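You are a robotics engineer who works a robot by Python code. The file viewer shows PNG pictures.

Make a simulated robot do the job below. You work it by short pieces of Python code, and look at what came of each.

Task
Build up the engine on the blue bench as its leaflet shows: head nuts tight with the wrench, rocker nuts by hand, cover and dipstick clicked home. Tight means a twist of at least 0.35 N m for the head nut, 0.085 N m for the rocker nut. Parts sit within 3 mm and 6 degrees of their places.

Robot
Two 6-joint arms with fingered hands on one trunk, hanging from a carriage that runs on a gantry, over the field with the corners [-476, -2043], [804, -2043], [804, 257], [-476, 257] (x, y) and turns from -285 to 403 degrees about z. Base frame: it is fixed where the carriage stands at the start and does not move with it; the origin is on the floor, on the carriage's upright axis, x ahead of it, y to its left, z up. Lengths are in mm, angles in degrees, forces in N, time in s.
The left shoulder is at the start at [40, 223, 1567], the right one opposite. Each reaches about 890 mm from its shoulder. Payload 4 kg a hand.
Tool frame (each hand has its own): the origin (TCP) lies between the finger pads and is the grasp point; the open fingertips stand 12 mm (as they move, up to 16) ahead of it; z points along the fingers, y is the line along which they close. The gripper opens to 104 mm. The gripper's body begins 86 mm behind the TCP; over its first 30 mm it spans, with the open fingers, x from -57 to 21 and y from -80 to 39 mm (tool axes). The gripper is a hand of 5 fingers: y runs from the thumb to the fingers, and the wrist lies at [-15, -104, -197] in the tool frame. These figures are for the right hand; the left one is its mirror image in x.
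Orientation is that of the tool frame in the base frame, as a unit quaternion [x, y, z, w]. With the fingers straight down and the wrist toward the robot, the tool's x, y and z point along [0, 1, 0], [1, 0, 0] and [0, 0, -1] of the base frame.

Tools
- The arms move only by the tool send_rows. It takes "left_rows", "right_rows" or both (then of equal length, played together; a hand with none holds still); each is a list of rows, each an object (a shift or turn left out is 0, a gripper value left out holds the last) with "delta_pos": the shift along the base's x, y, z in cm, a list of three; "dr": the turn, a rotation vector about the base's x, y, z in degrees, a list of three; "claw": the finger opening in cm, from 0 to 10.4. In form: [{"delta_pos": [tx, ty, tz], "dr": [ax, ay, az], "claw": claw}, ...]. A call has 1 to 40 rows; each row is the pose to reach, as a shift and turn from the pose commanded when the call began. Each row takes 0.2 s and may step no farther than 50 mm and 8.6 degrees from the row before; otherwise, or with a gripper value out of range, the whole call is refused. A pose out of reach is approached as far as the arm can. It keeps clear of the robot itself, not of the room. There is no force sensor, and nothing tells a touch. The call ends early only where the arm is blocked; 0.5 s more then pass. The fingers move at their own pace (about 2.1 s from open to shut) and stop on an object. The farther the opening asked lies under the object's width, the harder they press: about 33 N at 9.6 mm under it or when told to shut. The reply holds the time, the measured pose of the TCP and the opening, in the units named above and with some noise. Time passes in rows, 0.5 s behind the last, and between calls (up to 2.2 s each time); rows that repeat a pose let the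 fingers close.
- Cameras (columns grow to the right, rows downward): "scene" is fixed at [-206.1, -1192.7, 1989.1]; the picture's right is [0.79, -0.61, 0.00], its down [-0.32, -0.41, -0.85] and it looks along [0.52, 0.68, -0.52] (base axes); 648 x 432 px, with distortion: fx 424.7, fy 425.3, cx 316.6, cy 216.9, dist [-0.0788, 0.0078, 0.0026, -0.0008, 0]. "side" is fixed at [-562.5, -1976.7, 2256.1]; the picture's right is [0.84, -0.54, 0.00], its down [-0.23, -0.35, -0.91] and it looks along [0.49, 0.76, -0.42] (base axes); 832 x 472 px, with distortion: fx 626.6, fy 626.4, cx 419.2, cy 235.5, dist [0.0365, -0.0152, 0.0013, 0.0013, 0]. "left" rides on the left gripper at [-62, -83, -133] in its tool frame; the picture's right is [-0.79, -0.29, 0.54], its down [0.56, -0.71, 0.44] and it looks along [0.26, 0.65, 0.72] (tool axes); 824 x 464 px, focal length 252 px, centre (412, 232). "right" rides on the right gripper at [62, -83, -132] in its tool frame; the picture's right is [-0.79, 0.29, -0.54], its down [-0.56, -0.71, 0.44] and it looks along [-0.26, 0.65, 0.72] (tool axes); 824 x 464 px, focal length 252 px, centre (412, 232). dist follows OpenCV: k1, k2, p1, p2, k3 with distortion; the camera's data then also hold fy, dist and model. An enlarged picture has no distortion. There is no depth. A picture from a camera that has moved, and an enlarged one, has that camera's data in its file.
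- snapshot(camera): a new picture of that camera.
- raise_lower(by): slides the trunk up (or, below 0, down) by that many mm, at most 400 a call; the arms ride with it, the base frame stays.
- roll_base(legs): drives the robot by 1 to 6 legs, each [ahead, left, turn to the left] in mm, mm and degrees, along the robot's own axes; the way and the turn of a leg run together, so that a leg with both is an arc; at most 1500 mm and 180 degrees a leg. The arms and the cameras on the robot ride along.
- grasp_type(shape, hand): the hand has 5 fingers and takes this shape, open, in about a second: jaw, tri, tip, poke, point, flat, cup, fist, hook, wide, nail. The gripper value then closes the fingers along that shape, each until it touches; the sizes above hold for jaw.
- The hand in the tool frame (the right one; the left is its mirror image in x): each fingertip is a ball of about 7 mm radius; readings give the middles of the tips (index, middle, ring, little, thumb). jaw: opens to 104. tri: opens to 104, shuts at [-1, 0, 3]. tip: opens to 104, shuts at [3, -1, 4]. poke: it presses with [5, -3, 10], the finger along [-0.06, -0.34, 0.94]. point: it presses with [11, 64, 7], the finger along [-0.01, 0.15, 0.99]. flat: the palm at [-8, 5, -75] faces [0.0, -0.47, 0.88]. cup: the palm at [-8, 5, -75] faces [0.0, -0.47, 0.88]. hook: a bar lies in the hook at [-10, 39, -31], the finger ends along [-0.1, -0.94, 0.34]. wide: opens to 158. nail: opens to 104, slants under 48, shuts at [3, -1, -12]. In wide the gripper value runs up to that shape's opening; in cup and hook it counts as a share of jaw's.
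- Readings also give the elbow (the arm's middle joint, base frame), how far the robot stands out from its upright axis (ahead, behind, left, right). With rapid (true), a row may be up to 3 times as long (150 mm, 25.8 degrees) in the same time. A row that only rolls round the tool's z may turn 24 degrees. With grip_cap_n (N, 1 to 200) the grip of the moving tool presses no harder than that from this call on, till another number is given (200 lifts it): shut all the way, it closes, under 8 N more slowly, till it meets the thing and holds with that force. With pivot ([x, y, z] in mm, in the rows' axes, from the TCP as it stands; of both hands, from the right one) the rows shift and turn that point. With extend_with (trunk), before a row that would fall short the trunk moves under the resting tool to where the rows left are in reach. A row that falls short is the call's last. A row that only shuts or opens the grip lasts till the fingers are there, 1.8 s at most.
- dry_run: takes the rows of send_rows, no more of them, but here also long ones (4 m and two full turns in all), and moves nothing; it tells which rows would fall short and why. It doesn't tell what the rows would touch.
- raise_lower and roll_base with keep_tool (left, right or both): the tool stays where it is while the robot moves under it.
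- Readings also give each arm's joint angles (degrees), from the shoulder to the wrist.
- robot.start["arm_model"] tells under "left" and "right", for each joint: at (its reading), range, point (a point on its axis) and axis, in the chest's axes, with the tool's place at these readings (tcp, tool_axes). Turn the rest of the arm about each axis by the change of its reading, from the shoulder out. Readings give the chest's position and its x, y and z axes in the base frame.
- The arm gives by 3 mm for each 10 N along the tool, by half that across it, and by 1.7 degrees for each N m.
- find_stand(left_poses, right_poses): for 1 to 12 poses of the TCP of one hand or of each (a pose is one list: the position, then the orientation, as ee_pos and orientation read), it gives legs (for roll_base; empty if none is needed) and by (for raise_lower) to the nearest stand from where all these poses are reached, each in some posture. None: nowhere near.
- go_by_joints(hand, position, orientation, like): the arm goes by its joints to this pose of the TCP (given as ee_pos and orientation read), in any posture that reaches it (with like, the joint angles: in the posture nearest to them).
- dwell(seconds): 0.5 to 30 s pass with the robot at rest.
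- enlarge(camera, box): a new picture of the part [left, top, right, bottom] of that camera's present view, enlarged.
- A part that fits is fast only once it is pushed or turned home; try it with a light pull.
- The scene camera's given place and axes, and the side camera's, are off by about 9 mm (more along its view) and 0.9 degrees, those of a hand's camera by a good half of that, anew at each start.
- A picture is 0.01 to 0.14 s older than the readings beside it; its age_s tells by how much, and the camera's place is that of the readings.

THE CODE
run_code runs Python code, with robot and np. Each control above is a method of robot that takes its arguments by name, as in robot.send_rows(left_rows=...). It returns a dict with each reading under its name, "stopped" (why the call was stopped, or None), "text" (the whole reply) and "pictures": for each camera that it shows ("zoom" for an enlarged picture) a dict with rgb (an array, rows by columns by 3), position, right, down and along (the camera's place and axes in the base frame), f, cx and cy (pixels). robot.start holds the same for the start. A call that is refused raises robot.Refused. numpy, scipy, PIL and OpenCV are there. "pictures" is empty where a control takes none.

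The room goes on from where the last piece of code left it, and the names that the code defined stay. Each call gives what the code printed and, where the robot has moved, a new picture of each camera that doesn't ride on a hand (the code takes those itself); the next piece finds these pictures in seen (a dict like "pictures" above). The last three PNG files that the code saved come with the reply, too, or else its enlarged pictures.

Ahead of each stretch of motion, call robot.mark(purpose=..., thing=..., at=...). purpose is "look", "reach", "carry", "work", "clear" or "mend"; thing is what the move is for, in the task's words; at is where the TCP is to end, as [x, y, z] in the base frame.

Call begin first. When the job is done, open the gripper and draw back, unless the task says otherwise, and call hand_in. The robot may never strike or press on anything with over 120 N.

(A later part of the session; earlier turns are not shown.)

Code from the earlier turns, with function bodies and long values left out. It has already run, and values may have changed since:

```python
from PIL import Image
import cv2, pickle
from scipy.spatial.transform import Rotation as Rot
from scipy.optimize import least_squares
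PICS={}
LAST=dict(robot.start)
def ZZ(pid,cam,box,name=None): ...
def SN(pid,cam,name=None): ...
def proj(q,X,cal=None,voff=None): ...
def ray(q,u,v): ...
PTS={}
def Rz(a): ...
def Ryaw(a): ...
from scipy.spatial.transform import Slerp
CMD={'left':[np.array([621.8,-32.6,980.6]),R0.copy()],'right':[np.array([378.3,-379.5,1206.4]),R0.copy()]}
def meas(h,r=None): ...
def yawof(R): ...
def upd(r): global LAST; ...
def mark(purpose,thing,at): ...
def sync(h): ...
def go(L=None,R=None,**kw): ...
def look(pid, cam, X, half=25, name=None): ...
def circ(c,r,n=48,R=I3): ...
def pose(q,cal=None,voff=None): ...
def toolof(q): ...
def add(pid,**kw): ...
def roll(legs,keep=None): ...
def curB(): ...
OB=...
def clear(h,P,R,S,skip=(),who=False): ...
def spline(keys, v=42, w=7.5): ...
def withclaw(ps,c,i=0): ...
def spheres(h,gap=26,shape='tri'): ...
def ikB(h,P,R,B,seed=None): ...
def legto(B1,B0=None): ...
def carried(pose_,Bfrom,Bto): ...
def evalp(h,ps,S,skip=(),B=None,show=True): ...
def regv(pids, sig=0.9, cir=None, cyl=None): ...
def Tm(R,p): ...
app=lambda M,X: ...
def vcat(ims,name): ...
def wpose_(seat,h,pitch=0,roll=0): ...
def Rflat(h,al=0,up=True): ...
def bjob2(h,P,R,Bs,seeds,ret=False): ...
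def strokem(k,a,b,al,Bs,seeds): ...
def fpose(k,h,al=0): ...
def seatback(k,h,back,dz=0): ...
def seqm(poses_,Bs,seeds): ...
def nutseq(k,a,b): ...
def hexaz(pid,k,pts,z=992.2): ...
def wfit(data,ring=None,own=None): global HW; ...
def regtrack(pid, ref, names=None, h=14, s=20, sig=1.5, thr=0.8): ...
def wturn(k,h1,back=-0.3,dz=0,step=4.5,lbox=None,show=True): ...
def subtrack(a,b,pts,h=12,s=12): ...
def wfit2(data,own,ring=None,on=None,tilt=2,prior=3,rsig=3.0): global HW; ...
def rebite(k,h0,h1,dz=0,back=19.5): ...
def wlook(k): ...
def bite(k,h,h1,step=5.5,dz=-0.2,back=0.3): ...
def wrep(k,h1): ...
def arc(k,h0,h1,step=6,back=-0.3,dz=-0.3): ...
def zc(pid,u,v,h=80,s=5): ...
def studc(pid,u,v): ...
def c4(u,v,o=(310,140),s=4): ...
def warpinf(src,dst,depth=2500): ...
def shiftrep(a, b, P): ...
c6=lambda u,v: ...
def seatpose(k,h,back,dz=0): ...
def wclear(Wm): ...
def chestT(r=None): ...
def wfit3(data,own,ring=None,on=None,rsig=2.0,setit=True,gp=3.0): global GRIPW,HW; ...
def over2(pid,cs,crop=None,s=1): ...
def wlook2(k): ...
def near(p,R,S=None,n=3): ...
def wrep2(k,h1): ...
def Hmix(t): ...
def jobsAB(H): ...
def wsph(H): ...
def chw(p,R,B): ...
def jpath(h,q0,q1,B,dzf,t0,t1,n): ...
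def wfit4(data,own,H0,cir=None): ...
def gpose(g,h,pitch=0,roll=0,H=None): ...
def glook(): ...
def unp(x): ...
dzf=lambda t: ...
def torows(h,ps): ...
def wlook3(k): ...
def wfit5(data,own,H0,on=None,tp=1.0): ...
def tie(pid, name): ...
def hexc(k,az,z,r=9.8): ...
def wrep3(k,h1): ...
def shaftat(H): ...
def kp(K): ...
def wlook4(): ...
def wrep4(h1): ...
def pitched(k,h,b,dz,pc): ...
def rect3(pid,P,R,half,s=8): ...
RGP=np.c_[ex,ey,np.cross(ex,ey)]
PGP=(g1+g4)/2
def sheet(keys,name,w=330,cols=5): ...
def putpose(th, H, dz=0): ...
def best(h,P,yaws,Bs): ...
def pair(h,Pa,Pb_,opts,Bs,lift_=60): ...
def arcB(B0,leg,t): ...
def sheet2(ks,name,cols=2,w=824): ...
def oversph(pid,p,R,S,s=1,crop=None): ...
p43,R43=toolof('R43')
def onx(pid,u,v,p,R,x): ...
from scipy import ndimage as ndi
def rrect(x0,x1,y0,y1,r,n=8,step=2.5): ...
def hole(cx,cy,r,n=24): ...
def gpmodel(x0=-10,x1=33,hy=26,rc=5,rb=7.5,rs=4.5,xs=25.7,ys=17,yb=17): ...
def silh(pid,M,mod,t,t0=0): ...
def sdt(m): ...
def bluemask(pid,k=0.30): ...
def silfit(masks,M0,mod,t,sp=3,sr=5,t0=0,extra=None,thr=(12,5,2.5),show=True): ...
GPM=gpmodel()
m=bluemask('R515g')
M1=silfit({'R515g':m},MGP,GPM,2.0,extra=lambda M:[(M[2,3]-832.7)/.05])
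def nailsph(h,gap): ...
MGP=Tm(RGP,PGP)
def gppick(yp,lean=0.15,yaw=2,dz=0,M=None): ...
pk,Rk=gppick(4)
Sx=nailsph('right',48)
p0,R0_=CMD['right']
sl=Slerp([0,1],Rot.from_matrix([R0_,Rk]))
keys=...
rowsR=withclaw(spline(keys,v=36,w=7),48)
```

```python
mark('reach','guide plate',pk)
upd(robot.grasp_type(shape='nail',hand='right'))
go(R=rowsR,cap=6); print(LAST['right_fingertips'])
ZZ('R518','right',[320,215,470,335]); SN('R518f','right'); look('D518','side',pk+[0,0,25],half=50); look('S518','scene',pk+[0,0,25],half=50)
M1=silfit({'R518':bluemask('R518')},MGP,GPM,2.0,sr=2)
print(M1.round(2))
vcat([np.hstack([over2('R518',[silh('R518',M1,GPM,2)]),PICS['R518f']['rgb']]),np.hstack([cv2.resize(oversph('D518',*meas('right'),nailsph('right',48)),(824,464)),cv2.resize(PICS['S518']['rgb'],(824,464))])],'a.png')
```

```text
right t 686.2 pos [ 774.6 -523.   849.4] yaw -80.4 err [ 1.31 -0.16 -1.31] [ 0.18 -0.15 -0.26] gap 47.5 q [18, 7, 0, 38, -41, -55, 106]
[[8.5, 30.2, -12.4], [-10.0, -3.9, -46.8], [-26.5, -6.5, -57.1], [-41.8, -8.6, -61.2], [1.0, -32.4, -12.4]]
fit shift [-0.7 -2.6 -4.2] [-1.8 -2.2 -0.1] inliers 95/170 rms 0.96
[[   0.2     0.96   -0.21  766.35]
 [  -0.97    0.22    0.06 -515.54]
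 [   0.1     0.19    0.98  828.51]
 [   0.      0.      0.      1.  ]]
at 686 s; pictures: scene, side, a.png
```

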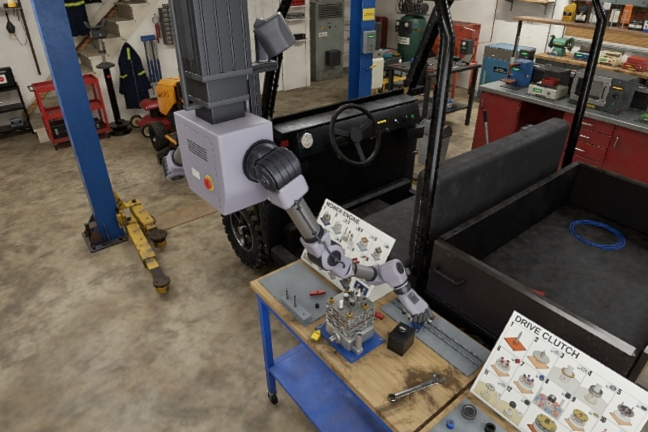

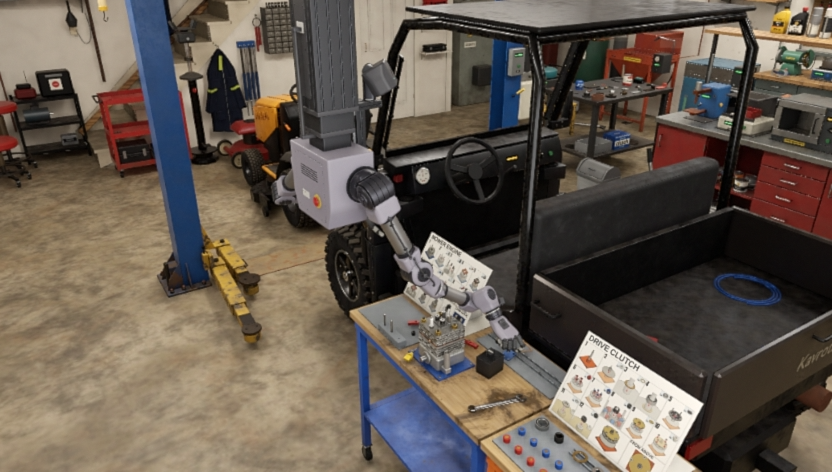

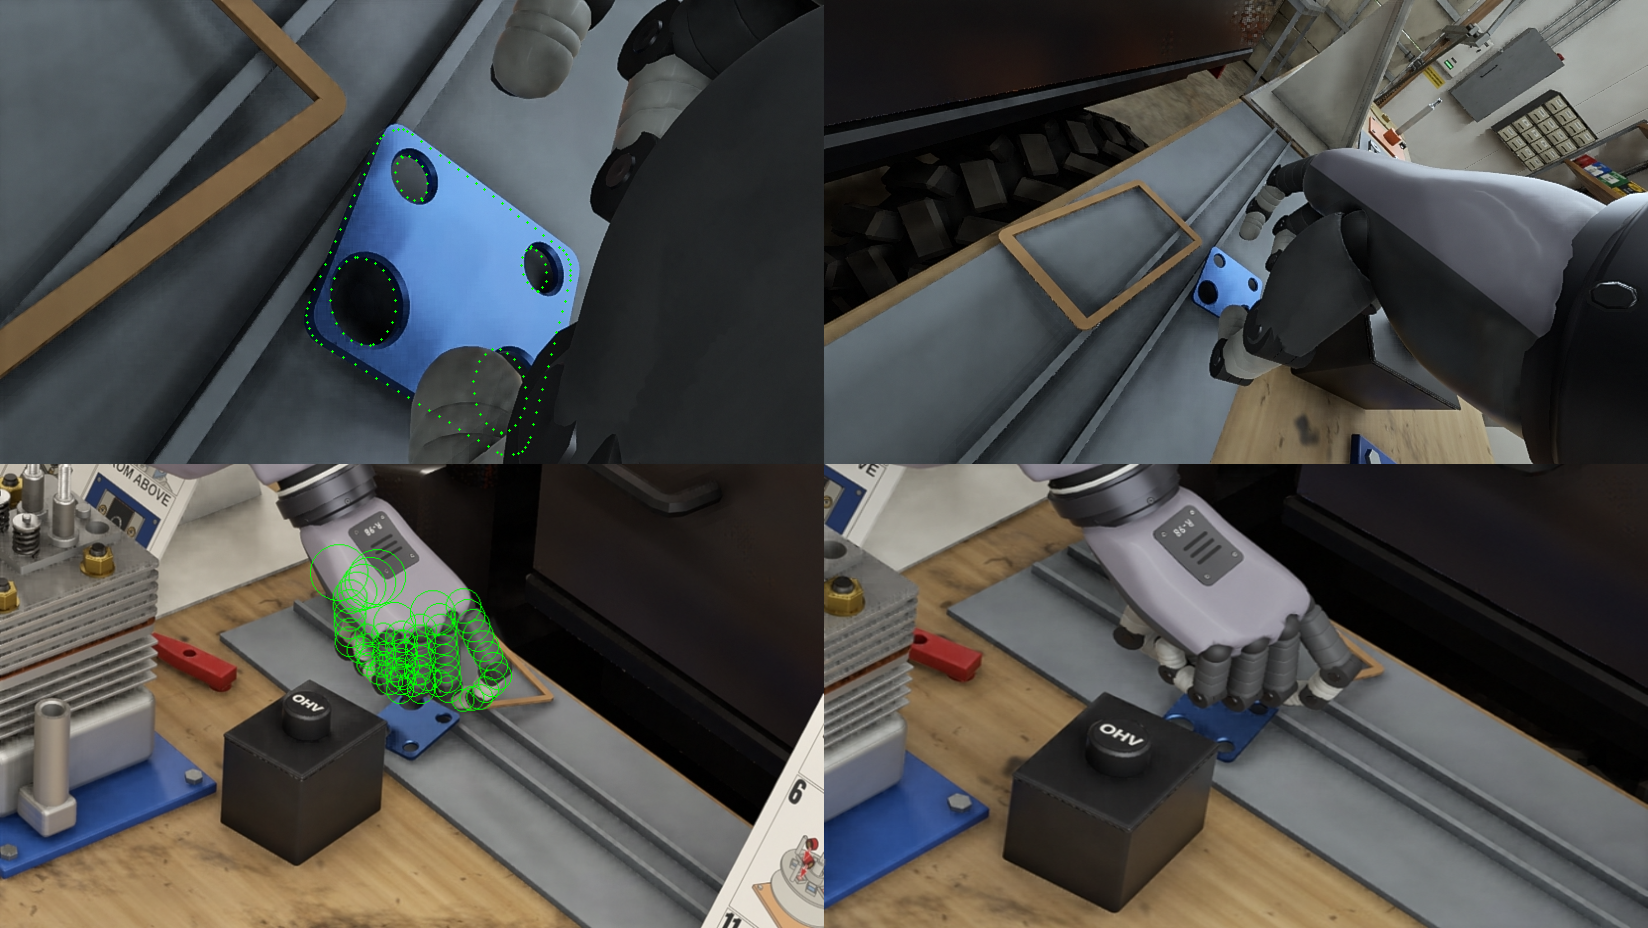

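```python
ZZ('R518z','right',[370,240,450,320])
ms={k:bluemask(k,.25) for k in ['R515g','R518z','L284','L301','R511g']}
Image.fromarray(np.vstack([np.hstack([PICS['R518z']['rgb'],(ms['R518z'][...,None]*np.ones(3)*255).astype(np.uint8)])])).save('a.png')
for ks in (['R515g','R518z'],['R515g','R518z','L301'],['R515g','L301'],['R515g','L284'],['R511g','R518z']):
    M_=silfit({k:ms[k] for k in ks},MGP,GPM,2.0,sr=3); print(ks,M_[:3,3].round(1),M_[:3,2].round(2),M_[:3,0].round(2))
```

```text
fit shift [-0.3 -0.2 -0.1] [-1.6 -0.6 -0.5] inliers 244/340 rms 1.29
['R515g', 'R518z'] [ 766.8 -513.1  832.6] [-0.18  0.05  0.98] [ 0.2  -0.98  0.09]
fit shift [-0.4  0.1 -0.4] [ 0.3  0.4 -1. ] inliers 363/510 rms 1.13
['R515g', 'R518z', 'L301'] [ 766.7 -512.9  832.3] [-0.16  0.02  0.99] [ 0.19 -0.98  0.05]
fit shift [-0.6  0.3 -0.5] [-0.5  0.8 -0.9] inliers 324/340 rms 1.08
['R515g', 'L301'] [ 766.5 -512.6  832.2] [-0.15  0.04  0.99] [ 0.19 -0.98  0.07]
fit shift [-0.6  0.5 -0.2] [-0.4  0.9 -0.8] inliers 301/340 rms 1.08
['R515g', 'L284'] [ 766.5 -512.5  832.5] [-0.15  0.03  0.99] [ 0.19 -0.98  0.06]
fit shift [-0.3 -0.7 -1. ] [-0.5  0.5 -0.5] inliers 247/340 rms 1.04
['R511g', 'R518z'] [ 766.8 -513.7  831.7] [-0.16  0.04  0.99] [ 0.2  -0.98  0.07]
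at 686 s; pictures: a.png
```

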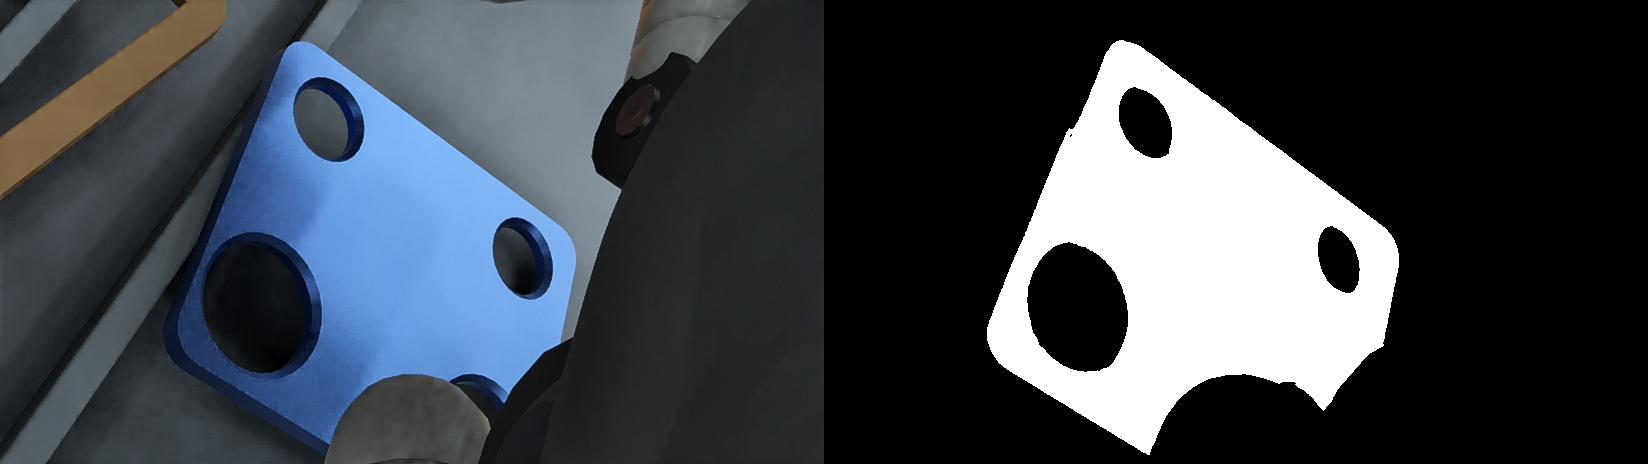

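```python
ks=['R515g','R518z','L301','L284','R511g']; D={k:sdt(ms[k]) for k in ks}
def gpm2(v):
    x0,x1,hy,rc,rb,rs,xs,ys=v
    L=[]; P=[];N=[]
    cs=[(x1-rc,hy-rc,0),(x0+rc,hy-rc,90),(x0+rc,-hy+rc,180),(x1-rc,-hy+rc,270)]
    for i,(cx,cy,a0) in enumerate(cs):
        for a in np.radians(np.linspace(a0,a0+90,5)): P.append([cx+rc*np.cos(a),cy+rc*np.sin(a)]); N.append([np.cos(a),np.sin(a)])
        nx,ny,_=cs[(i+1)%4]; a=np.radians(a0+90)
        for t in np.linspace(0,1,16)[1:-1]: P.append([cx+(nx-cx)*t+rc*np.cos(a),cy+(ny-cy)*t+rc*np.sin(a)]); N.append([np.cos(a),np.sin(a)])
    L=[(np.array(P),np.array(N)),hole(0,17,rb),hole(0,-17,rb),hole(xs,ys,rs,16),hole(xs,-ys,rs,16)]
    return np.concatenate([l[0] for l in L]),np.concatenate([l[1] for l in L])
def distv(x):
    M=Tm(cv2.Rodrigues(x[3:6])[0]@RGP,PGP+x[:3]); mod=gpm2(x[6:14]); o=[]
    for i,k in enumerate(ks):
        X=silh(k,M,mod,x[14]); uv=proj(k,X+x[15+3*i:18+3*i])-.5; o.append(ndi.map_coordinates(D[k],[uv[:,1],uv[:,0]],order=1,mode='nearest'))
    return np.concatenate(o)
x=np.r_[-.4,0,-.4,np.zeros(3),-10,33,26,5,7.5,4.5,25.7,17,2.5,np.zeros(15)]
for th in(8,4,2.5):
    ok=np.abs(distv(x))<th*1.5
    x=least_squares(lambda x:np.r_[distv(x)[ok]/(th/2),x[15:]/.15],x,loss='cauchy',x_scale=np.r_[1,1,1,.02,.02,.02,np.ones(24)]).x
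print(x[:3].round(2),np.degrees(x[3:6]).round(1),x[6:15].round(2),x[15:].reshape(-1,3).round(1),ok.sum(),len(ok))
MG2=Tm(cv2.Rodrigues(x[3:6])[0]@RGP,PGP+x[:3]); GPV=x[6:14].copy(); GPT=x[14]; GPM=gpm2(GPV); print(MG2.round(2))
print('lowest underside',app(MG2,np.c_[GPM[0],np.full(len(GPM[0]),-GPT)])[:,2].min())
Image.fromarray(over2('R518z',[silh('R518z',MG2,GPM,GPT)+x[18:21]],None,1.5)).save('a.png')
```

```text
[-0.67  0.59 -0.14] [ 1.1  1.1 -0.3] [-9.78 33.99 26.02  3.93  7.42  4.77 25.9  16.95  1.98] [[-0.  -0.   0. ]
 [ 0.4 -1.   0.1]
 [ 0.   0.1 -0.4]
 [ 0.   0.2 -0.1]
 [-0.1 -0.1  0. ]] 713 780
[[   0.2     0.97   -0.15  766.42]
 [  -0.98    0.2     0.01 -512.37]
 [   0.04    0.15    0.99  832.56]
 [   0.      0.      0.      1.  ]]
lowest underside 826.5701501293698
at 686 s; pictures: a.png
```

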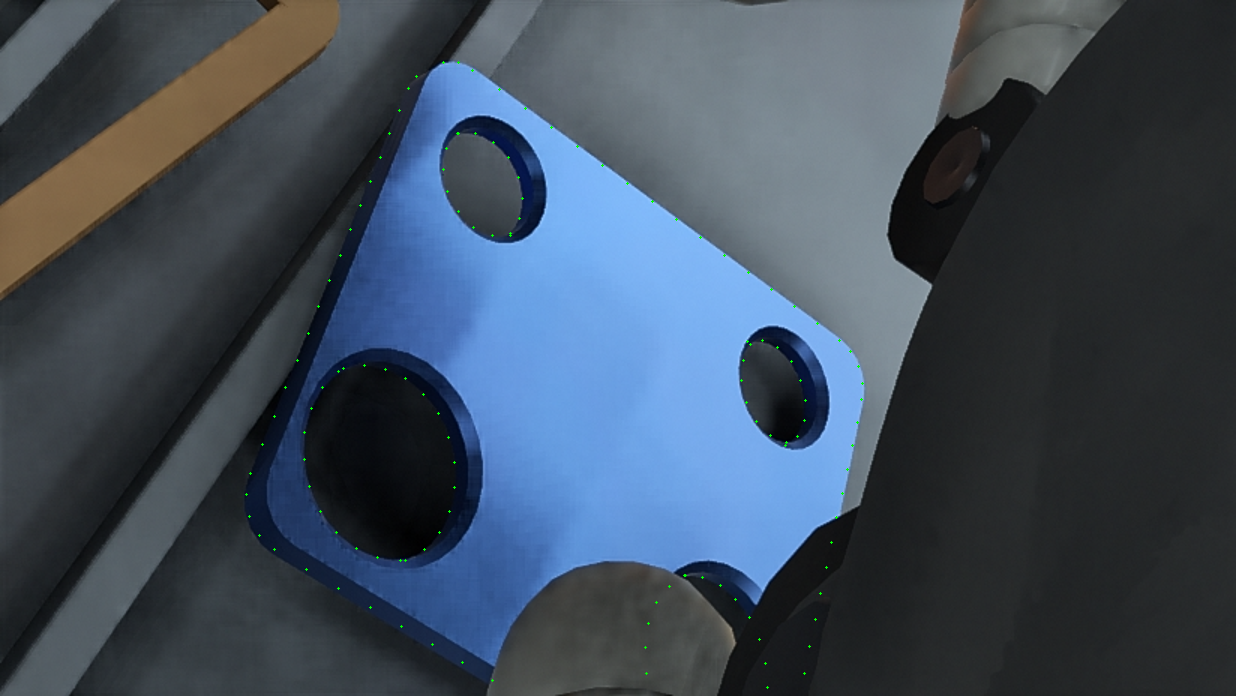

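```python
MGn=MG2.copy(); MGn[:3,3]+=x[18:21]
def gppick(yp,M,lean=0.15,yaw=2,dz=0):
    y=M[:3,0]; x=np.cross(y,[0,0,-1.]); x/=np.linalg.norm(x); x=x*(1-lean)+M[:3,1]*lean; x/=np.linalg.norm(x); R=np.c_[x,y,np.cross(x,y)]@Rz(yaw)
    mid=app(M,np.array([12.1,yp+3.7-np.tan(np.radians(yaw))*22,-2.0]))
    return mid-R@np.array([4.7,-1.1,-5.6+dz]),R
pk,Rk=gppick(4,MGn); print(pk,toolof('R518z')[0],meas('right')[0])
e=toolof('R518z')[0]-CMD['right'][0]; print(e)
go(R=[(pk+[0,0,14]-e*[1,1,0],Rk,None),(pk+[0,0,7.5]-e*[1,1,0],Rk,None)])
def gplook(i,M0,box=(365,230,455,325),sr=1.5,fixz=True):
    pid='R%d'%i; ZZ(pid,'right',box); M=silfit({pid:bluemask(pid,.25)},M0,GPM,GPT,sr=sr,extra=(lambda M:[(M[2,3]-M0[2,3])/.1]) if fixz else None,thr=(20,8,4,2.5))
    p,R=toolof(pid); tips=np.array(LAST['right_fingertips'])[[0,4]]; print('tips in plate frame',app(np.linalg.inv(M),p+tips@R.T).round(1).tolist(),'plate',M[:3,3].round(1))
    Image.fromarray(over2(pid,[silh(pid,M,GPM,GPT)],None,1.3)).save('a.png'); return M
MGn2=gplook(519,MGn)
```

```text
[ 771.98 -525.84  826.5 ] [ 774.01 -524.11  848.99] [ 774.6 -523.   849.4]
[ 0.72 -1.27 -1.72]
right t 686.8 pos [ 771.9 -525.2  834.7] yaw -80.5 err [ 0.64 -0.63  0.7 ] [ 0.05 -0.1  -0.12] gap 47.5 q [20, 7, 0, 32, -42, -52, 108]
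fit shift [ 0.1  1.2 -0. ] [-0.2 -0.5  0.5] inliers 98/156 rms 0.76
tips in plate frame [[43.9, 10.0, 11.9], [-19.0, 5.2, 13.0]] plate [ 766.9 -512.2  832.6]
at 687 s; pictures: scene, side, a.png
```

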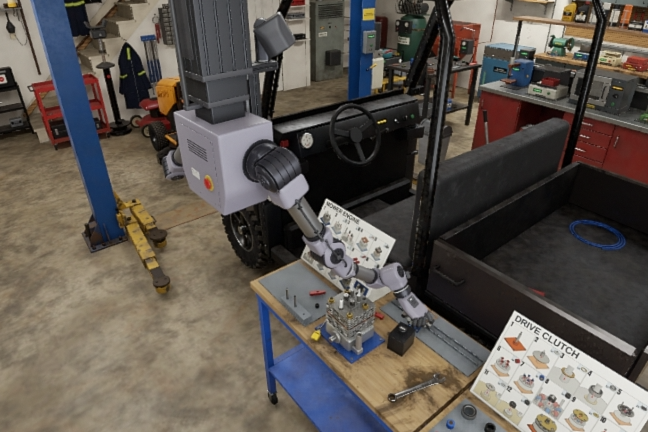

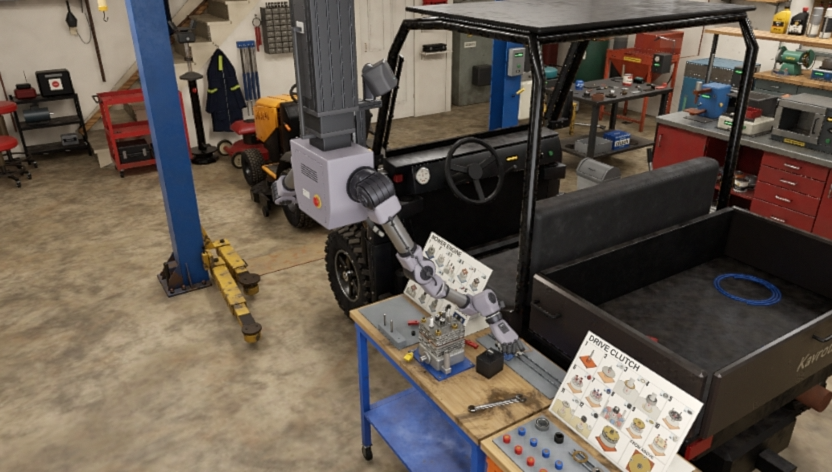

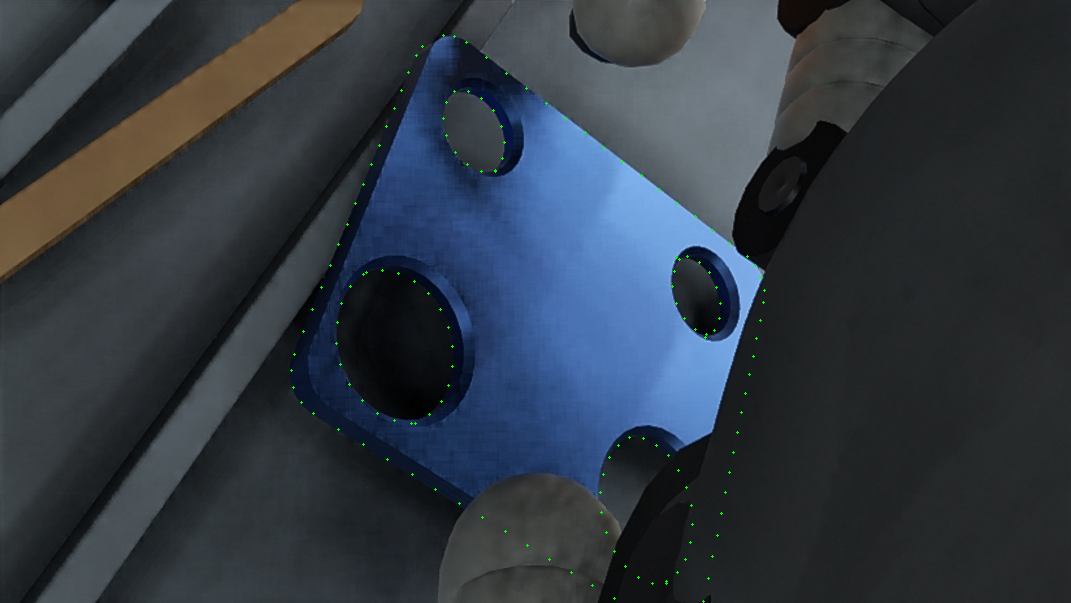

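```python
p0,R0_=CMD['right']
go(R=[(p0+[0,0,-5],R0_,None),(p0+[0,0,-8.3],R0_,None),(p0+[0,0,-8.3],R0_,0)],cap=6); print(LAST['right_fingertips'])
M_=gplook(520,MGn2,fixz=False,sr=4)
```

```text
right t 688.8 pos [ 769.6 -524.5  826.8] yaw -80.6 err [-1.66  0.07  1.1 ] [ 0.06 -0.1  -0.24] gap 37.9 q [21, 7, 0, 28, -43, -50, 110]
[[7.8, 24.5, -12.3], [-10.1, -3.0, -51.7], [-26.6, -7.6, -61.0], [-41.9, -9.6, -66.8], [0.3, -28.2, -12.8]]
fit shift [ 0.  -0.9  0. ] [-0.8  0.2  0.5] inliers 95/156 rms 0.97
tips in plate frame [[37.5, 7.7, 6.1], [-15.5, 3.1, 8.3]] plate [ 766.9 -513.1  832.7]
at 689 s; pictures: scene, side, a.png
```

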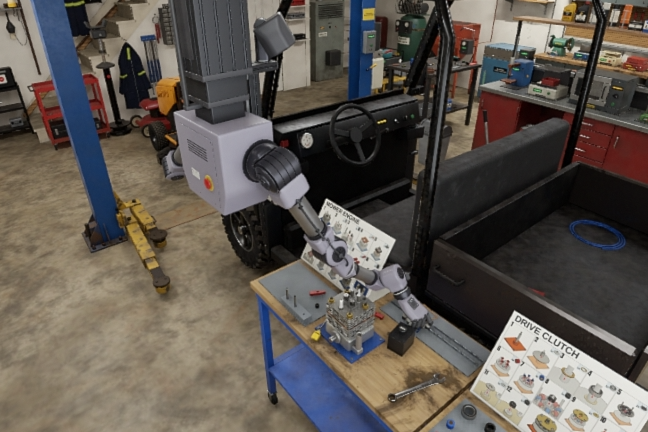

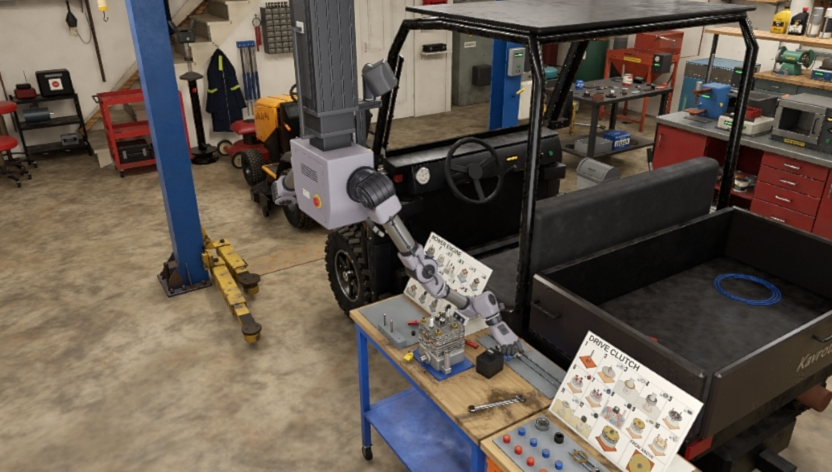

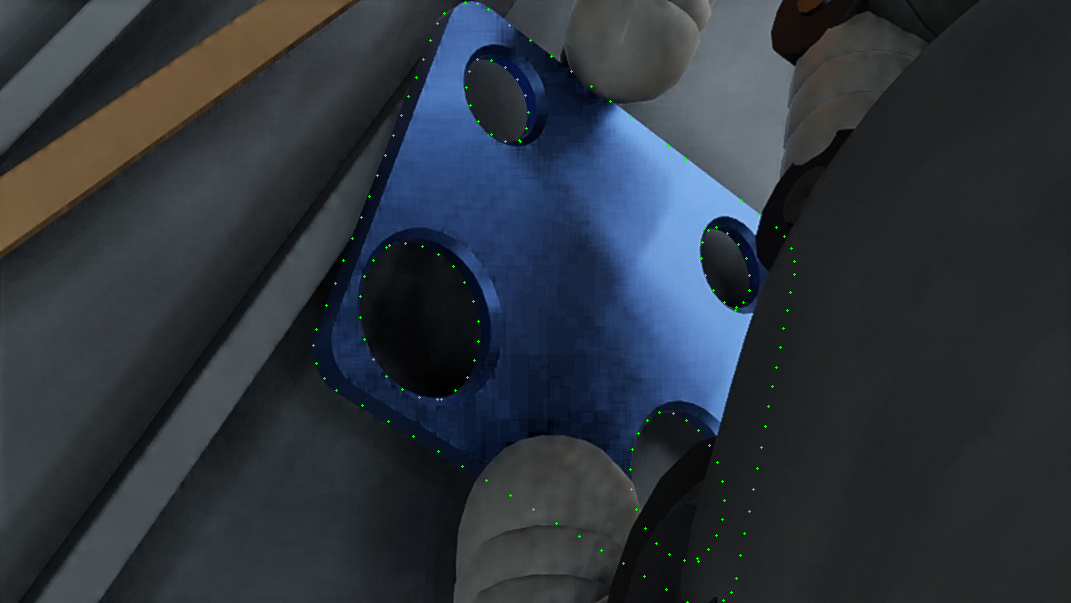

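```python
r=robot.snapshot(camera='right'); print(r.get('right_finger_gap'),r.get('right_fingertips'))
p0,R0_=CMD['right']; Hg0=np.linalg.inv(Tm(*toolof('R520')[::-1]))@M_
mark('carry','guide plate',[579.8,-398,1010])
go(R=[(p0+[0,0,5],R0_,None),(p0+[0.5,0,12],R0_,None),(p0+[1,0,20],R0_,None)],cap=6); print(LAST['right_fingertips'])
SN('_t','right')
M_=gplook(521,Tm(*toolof('_t')[::-1])@Hg0,fixz=False,sr=8)
Hg=np.linalg.inv(Tm(*toolof('R521')[::-1]))@M_; print(Hg.round(2))
```

```text
None None
right t 689.9 pos [ 769.9 -525.5  848. ] yaw -80.6 err [-2.36 -0.93  2.3 ] [ 0.06 -0.1  -0.24] gap 37.4 q [17, 7, 0, 38, -39, -55, 105]
[[7.9, 24.4, -11.2], [-10.6, -3.3, -57.7], [-26.7, -5.3, -64.7], [-42.5, -6.9, -69.9], [-0.1, -26.9, -13.6]]
fit shift [-0.2 -0.5 -1.2] [ 1.3 -2.7  1.5] inliers 101/156 rms 1.06
tips in plate frame [[37.0, 7.6, 6.3], [-14.7, 4.1, 9.8]] plate [ 766.3 -515.1  850.3]
[[  0.08   0.98  -0.18  -1.26]
 [  1.    -0.08   0.   -11.98]
 [ -0.01  -0.18  -0.98  -3.34]
 [  0.     0.     0.     1.  ]]
at 690 s; pictures: scene, side, a.png
```

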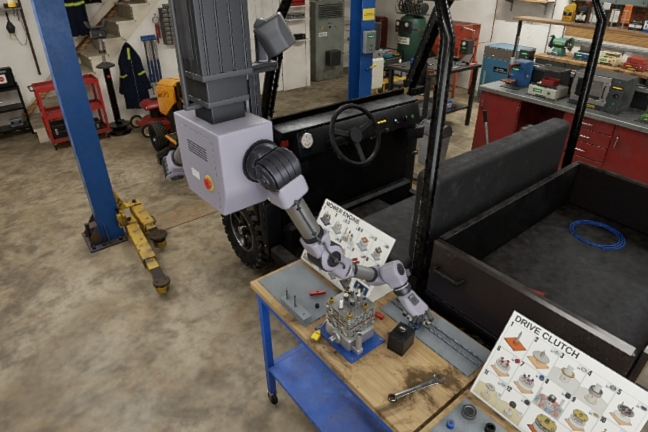

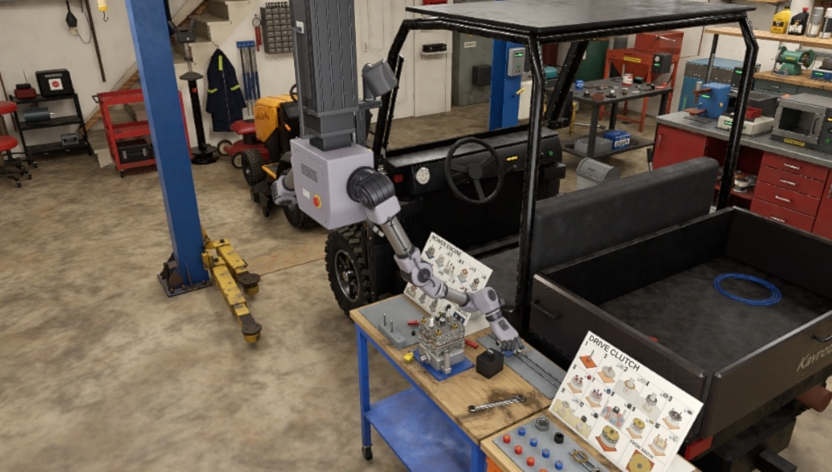

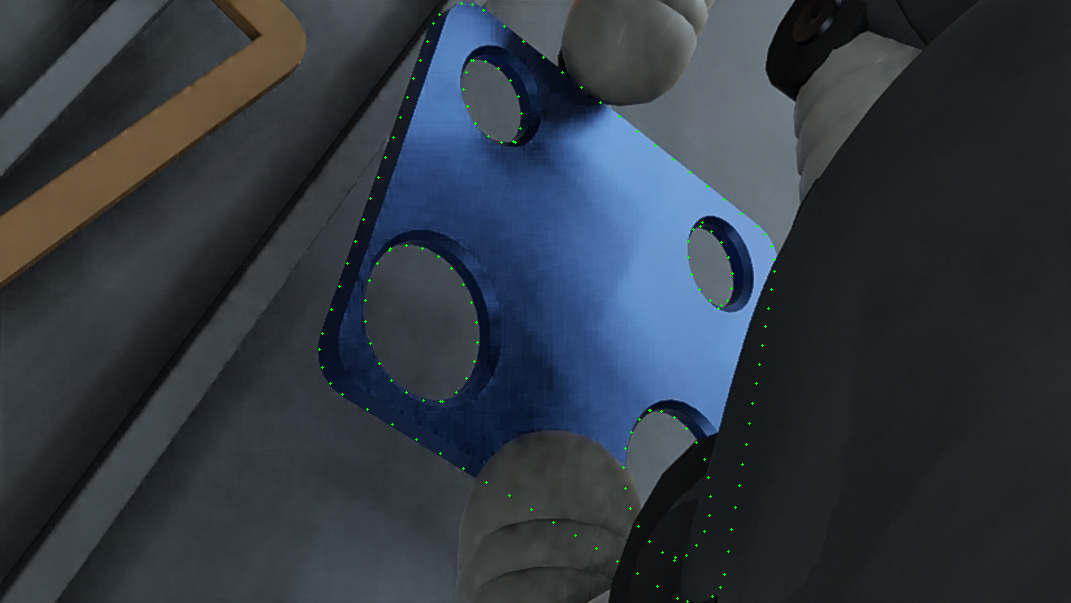

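```python
T2=[114.,80.,0.,1516.]; B0=curB()
SG=np.array([567.8,-397.7,0.])
def gptool(z,H,dxy=(0,0),yaw=0):
    M=Tm(Rz(yaw),SG+[dxy[0],dxy[1],z])@np.linalg.inv(H); return M[:3,3],M[:3,:3]
for z in(1072,1014): print(gptool(z,Hg)[0].round(1),ikB('right',*gptool(z,Hg),T2))
ph,Rh=carried(gptool(1074,Hg),T2,B0); print(ph,yawof(Rh))
Sx=np.r_[nailsph('right',38),[[0,0,-3,30]]]
p0,R0_=CMD['right']; sl=Slerp([0,1],Rot.from_matrix([R0_,Rh]))
keys=[(p0,R0_),(p0+[4,-4,45],sl(.04).as_matrix()),(p0+[6,-14,130],sl(.4).as_matrix()),(ph,Rh)]
rowsR=spline(keys,v=22,w=5.5)
o=evalp('right',rowsR,nailsph('right',38))
leg=legto(T2,B0); print(leg)
for t in np.linspace(0,1,5):
    Bt=arcB(B0,leg,t); pr=carried(rowsR[-1][:2],B0,Bt); pl_=carried(meas('left'),B0,Bt)
    print(np.round(Bt,0),pr[0].round(0),clear('right',*pr,nailsph('right',38),who=True),pl_[0].round(0),clear('left',*pl_,spheres('left',22),who=True))
```

```text
[ 579.8 -398.  1068.5] (np.float64(25.0), array([ -5.,  35.,   0., 105.,  17., -63.,  12.]))
[ 579.8 -398.  1010.5] (np.float64(28.8), array([ -4.,  29.,   0.,  95.,  14., -55.,   8.]))
[ 774.82 -550.43 1070.75] -1.9695541937699528
[ 774. -526.  867.] -79 m 23 step 7 (np.float64(27.1), 'cover') [ 15.   8.   0.  46. -37. -58. 100.]
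[ 776. -528.  889.] -77 m 23 step 8 (np.float64(44.0), 'cover') [ 13.   8.   0.  53. -35. -62.  94.]
[ 777. -530.  908.] -72 m 24 step 7 (np.float64(62.2), 'cover') [ 11.   9.   0.  60. -33. -63.  87.]
[ 777. -532.  925.] -67 m 24 step 7 (np.float64(76.7), 'cover') [  8.  10.   0.  66. -31. -63.  80.]
[ 778. -534.  942.] -61 m 25 step 7 (np.float64(81.7), 'leaflet') [  7.  11.   0.  72. -28. -63.  73.]
[ 778. -536.  957.] -56 m 26 step 7 (np.float64(86.4), 'leaflet') [  5.  13.   0.  76. -25. -64.  67.]
[ 778. -538.  972.] -51 m 27 step 6 (np.float64(93.3), 'leaflet') [  4.  14.   0.  81. -22. -64.  60.]
[ 778. -540.  985.] -45 m 29 step 6 (np.float64(103.1), 'leaflet') [  2.  16.   0.  85. -19. -64.  54.]
[ 778. -541.  998.] -40 m 30 step 6 (np.float64(115.2), 'leaflet') [  1.  17.   0.  88. -15. -64.  48.]
[ 778. -543. 1010.] -34 m 32 step 6 (np.float64(129.0), 'leaflet') [  0.  19.   0.  91. -11. -64.  42.]
[ 778. -544. 1022.] -29 m 34 step 6 (np.float64(134.3), 'engine') [ -1.  21.   0.  94.  -7. -64.  37.]
[ 777. -546. 1033.] -24 m 32 step 5 (np.float64(139.5), 'engine') [ -2.  24.   0.  97.  -2. -64.  32.]
[ 777. -547. 1044.] -18 m 30 step 5 (np.float64(145.6), 'engine') [ -2.  26.   0. 100.   2. -64.  27.]
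[ 776. -548. 1054.] -13 m 29 step 5 (np.float64(152.3), 'engine') [ -3.  29.   0. 102.   7. -64.  22.]
[ 776. -549. 1063.] -7 m 27 step 5 (np.float64(159.3), 'engine') [ -4.  32.   0. 103.  12. -64.  17.]
[ 775. -550. 1071.] -2 m 25 step 5 (np.float64(166.2), 'truck') [ -5.  35.   0. 105.  17. -63.  13.]
min margin 22.9 max step 8 min clear 27.1
[-171.76140551019003, 176.05054731922942, -2.4014485227450533]
[ 289.  -92.    2. 1516.] [ 775. -550. 1071.] (np.float64(166.2), 'truck') [ 663.  220. 1081.] (np.float64(174.0), 'leaflet')
[ 245.  -50.    2. 1516.] [ 725. -513. 1071.] (np.float64(123.4), 'engine') [ 622.  258. 1081.] (np.float64(226.4), 'leaflet')
[ 201.   -7.    1. 1516.] [ 677. -475. 1071.] (np.float64(79.1), 'rs2') [ 581.  297. 1081.] (np.float64(278.9), 'leaflet')
[ 157.   36.    1. 1516.] [ 628. -437. 1071.] (np.float64(38.7), 'rs2') [ 541.  337. 1081.] (np.float64(331.5), 'leaflet')
[ 114.   80.    0. 1516.] [ 580. -398. 1071.] (np.float64(34.5), 'rs1') [ 500.  376. 1081.] (np.float64(362.3), 'bench')
at 690 s; pictures: none, as the robot has not moved
```

```python
go(R=rowsR,cap=6)
SN('_t','right'); M_=gplook(522,Tm(*toolof('_t')[::-1])@Hg,fixz=False,sr=8); Hg1=np.linalg.inv(Tm(*toolof('R522')[::-1]))@M_; print(Hg1.round(2))
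chg=np.degrees(Rot.from_matrix(Hg1[:3,:3]@Hg[:3,:3].T).magnitude()); print('change',chg,LAST['right_finger_gap'])
if chg<6 and LAST['right_finger_gap']>35:
    r=roll([legto(T2)]); print(r['stopped']); sync('right'); sync('left')
    ZZ('R523','right',[330,225,480,375],'b.png'); SN('R523f','right','c.png')
```

```text
right t 693.6 pos [ 774.1 -552.4 1072.9] yaw -2.0 err [-0.72 -1.97  2.15] [ 0.17 -0.01 -0.04] gap 37.2 q [-5, 36, 0, 105, 18, -63, 13]
fit shift [-0.   0.4  0.5] [ 3.   1.6 -0.1] inliers 98/156 rms 0.95
tips in plate frame [[36.9, 7.6, 6.3], [-14.9, 4.1, 8.7]] plate [ 762.6 -552.1 1077.2]
[[  0.08   0.97  -0.23  -0.93]
 [  1.    -0.07   0.03 -12.03]
 [  0.02  -0.23  -0.97  -3.94]
 [  0.     0.     0.     1.  ]]
change 3.360910307843034 37.2
left t 695.6 pos [ 500.9  373.4 1080.2] yaw -60.2 err [-0.48 -3.82  0.4 ] [ 0.06 -0.05 -0.05] gap 22.3 q [-15, 50, 0, 98, 130, -55, -91]
right t 695.6 pos [ 578.2 -400.1 1073.1] yaw -4.5 err [-1.22 -3.26  3.65] [ 0.08  0.01 -0.12] gap 37.2 q [-5, 36, 0, 105, 18, -63, 13]
chest [ 113.9   81.6 1514.9] -0.04
None
at 696 s; pictures: scene, side, a.png, b.png, c.png
```

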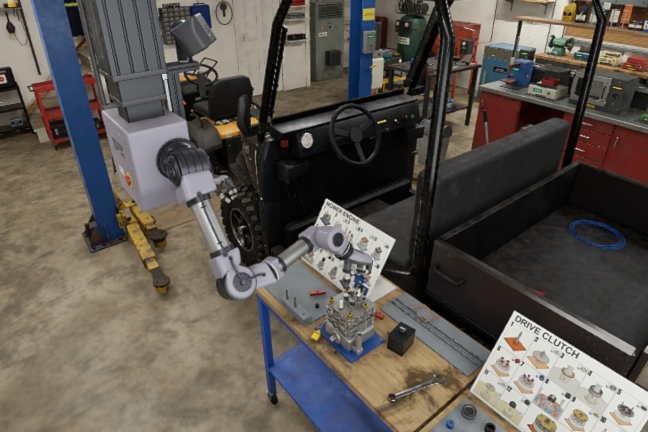

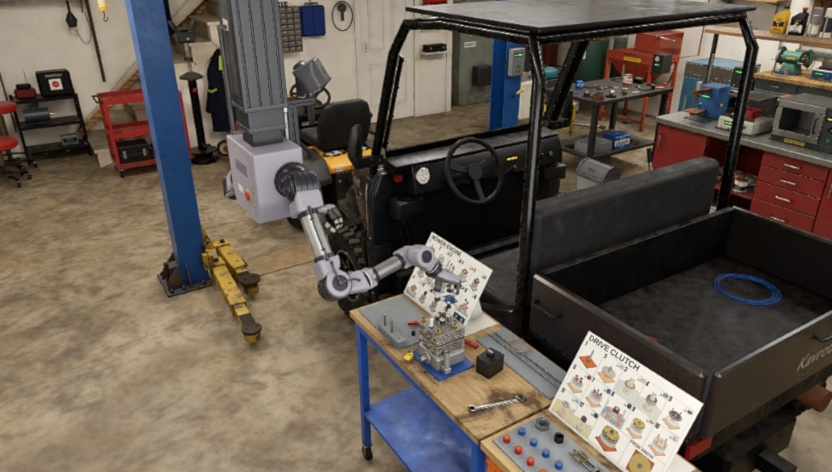

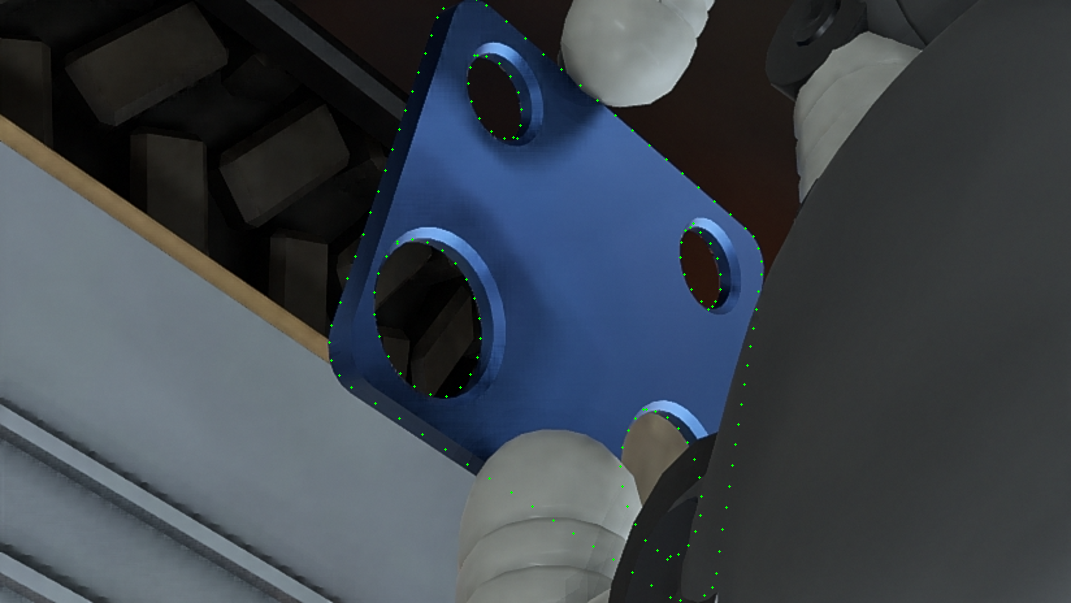

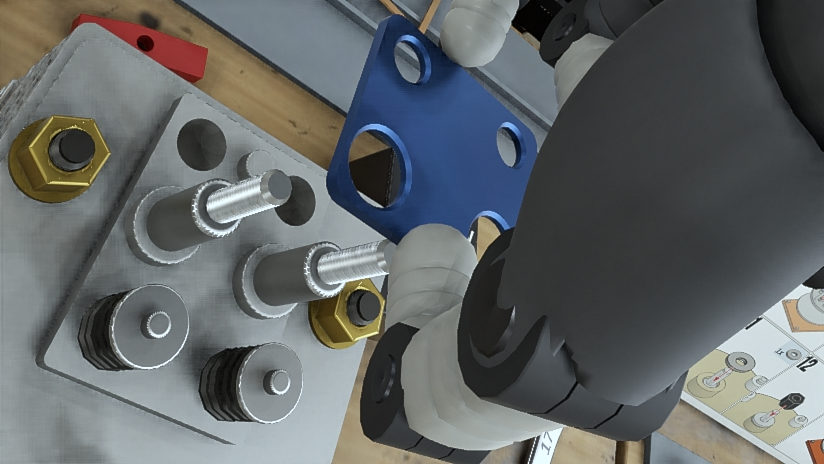

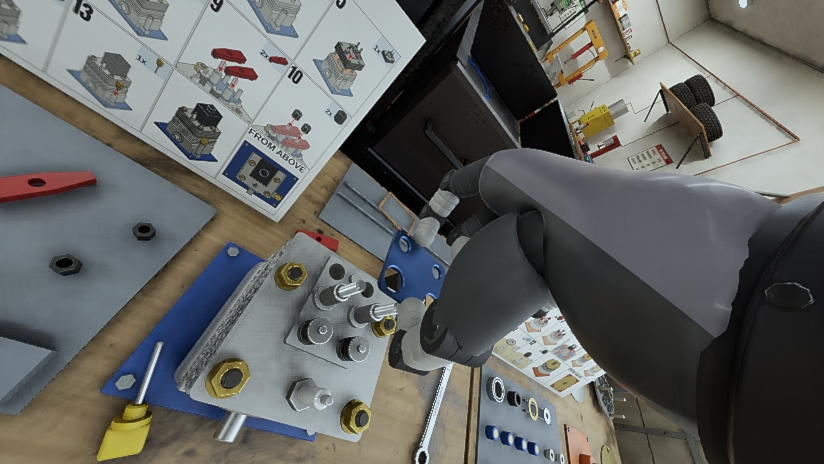

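```python
ZZ('R523e','right',[270,255,400,375])
print({k:np.round(PTS[k],1).tolist() for k in ['Fr1','Fr2','Fv1','Fv2','sB','sC']})
add('R523',Fr1=(279,187),Fv1=(158,324),Fv2=(279,381),sB=(76,146),sC=(367,306)); regv(['R523'],sig=1.5)
M_=gplook(524,Tm(*toolof('R523')[::-1])@Hg1,fixz=False,sr=8); Hg2=np.linalg.inv(Tm(*toolof('R524')[::-1]))@M_; print(Hg2.round(2)); print(M_.round(2))
cs=[circ(np.r_[PTS[k][:2],z],r,40) for k in('Fr1','Fr2') for z,r in((1044.3,3.3),(1019.4,6.3),(990,9.5),(990,7))]+[circ(np.r_[PTS[k][:2],1010],9.5,40) for k in('Fv1','Fv2')]+[circ(np.array([594,y,986.4]),r,40) for y,r in((-381,7),(-414.6,7))]+[circ(np.array([594,-398,990.]),4.5,30)]
Image.fromarray(over2('R523e',cs,None,2)).save('b.png')
```

```text
{'Fr1': [567.8, -380.7, 1044.3], 'Fr2': [567.8, -414.6, 1044.3], 'Fv1': [539.6, -380.5, 1013.7], 'Fv2': [539.7, -414.6, 1013.7], 'sB': [573.0, -350.2, 996.5], 'sC': [573.1, -446.3, 996.4]}
R523 off [-1.04  1.35  0.24] [-0.03 -0.01 -0.01] res [-1.  -0.6 -1.   1.  -0.3  0.3  4.2 -0.1  2.7 -0.5]
fit shift [-0.2  0.4  0.1] [ 0.7  0.2 -0.3] inliers 105/156 rms 0.95
tips in plate frame [[37.0, 7.5, 6.2], [-14.6, 4.8, 7.2]] plate [ 565.1 -399.2 1077.3]
[[  0.07   0.97  -0.24  -0.61]
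 [  1.    -0.07   0.04 -12.25]
 [  0.02  -0.24  -0.97  -4.12]
 [  0.     0.     0.     1.  ]]
[[   1.      0.01    0.03  565.07]
 [  -0.01    1.     -0.07 -399.19]
 [  -0.03    0.07    1.   1077.34]
 [   0.      0.      0.      1.  ]]
at 696 s; pictures: a.png, b.png
```

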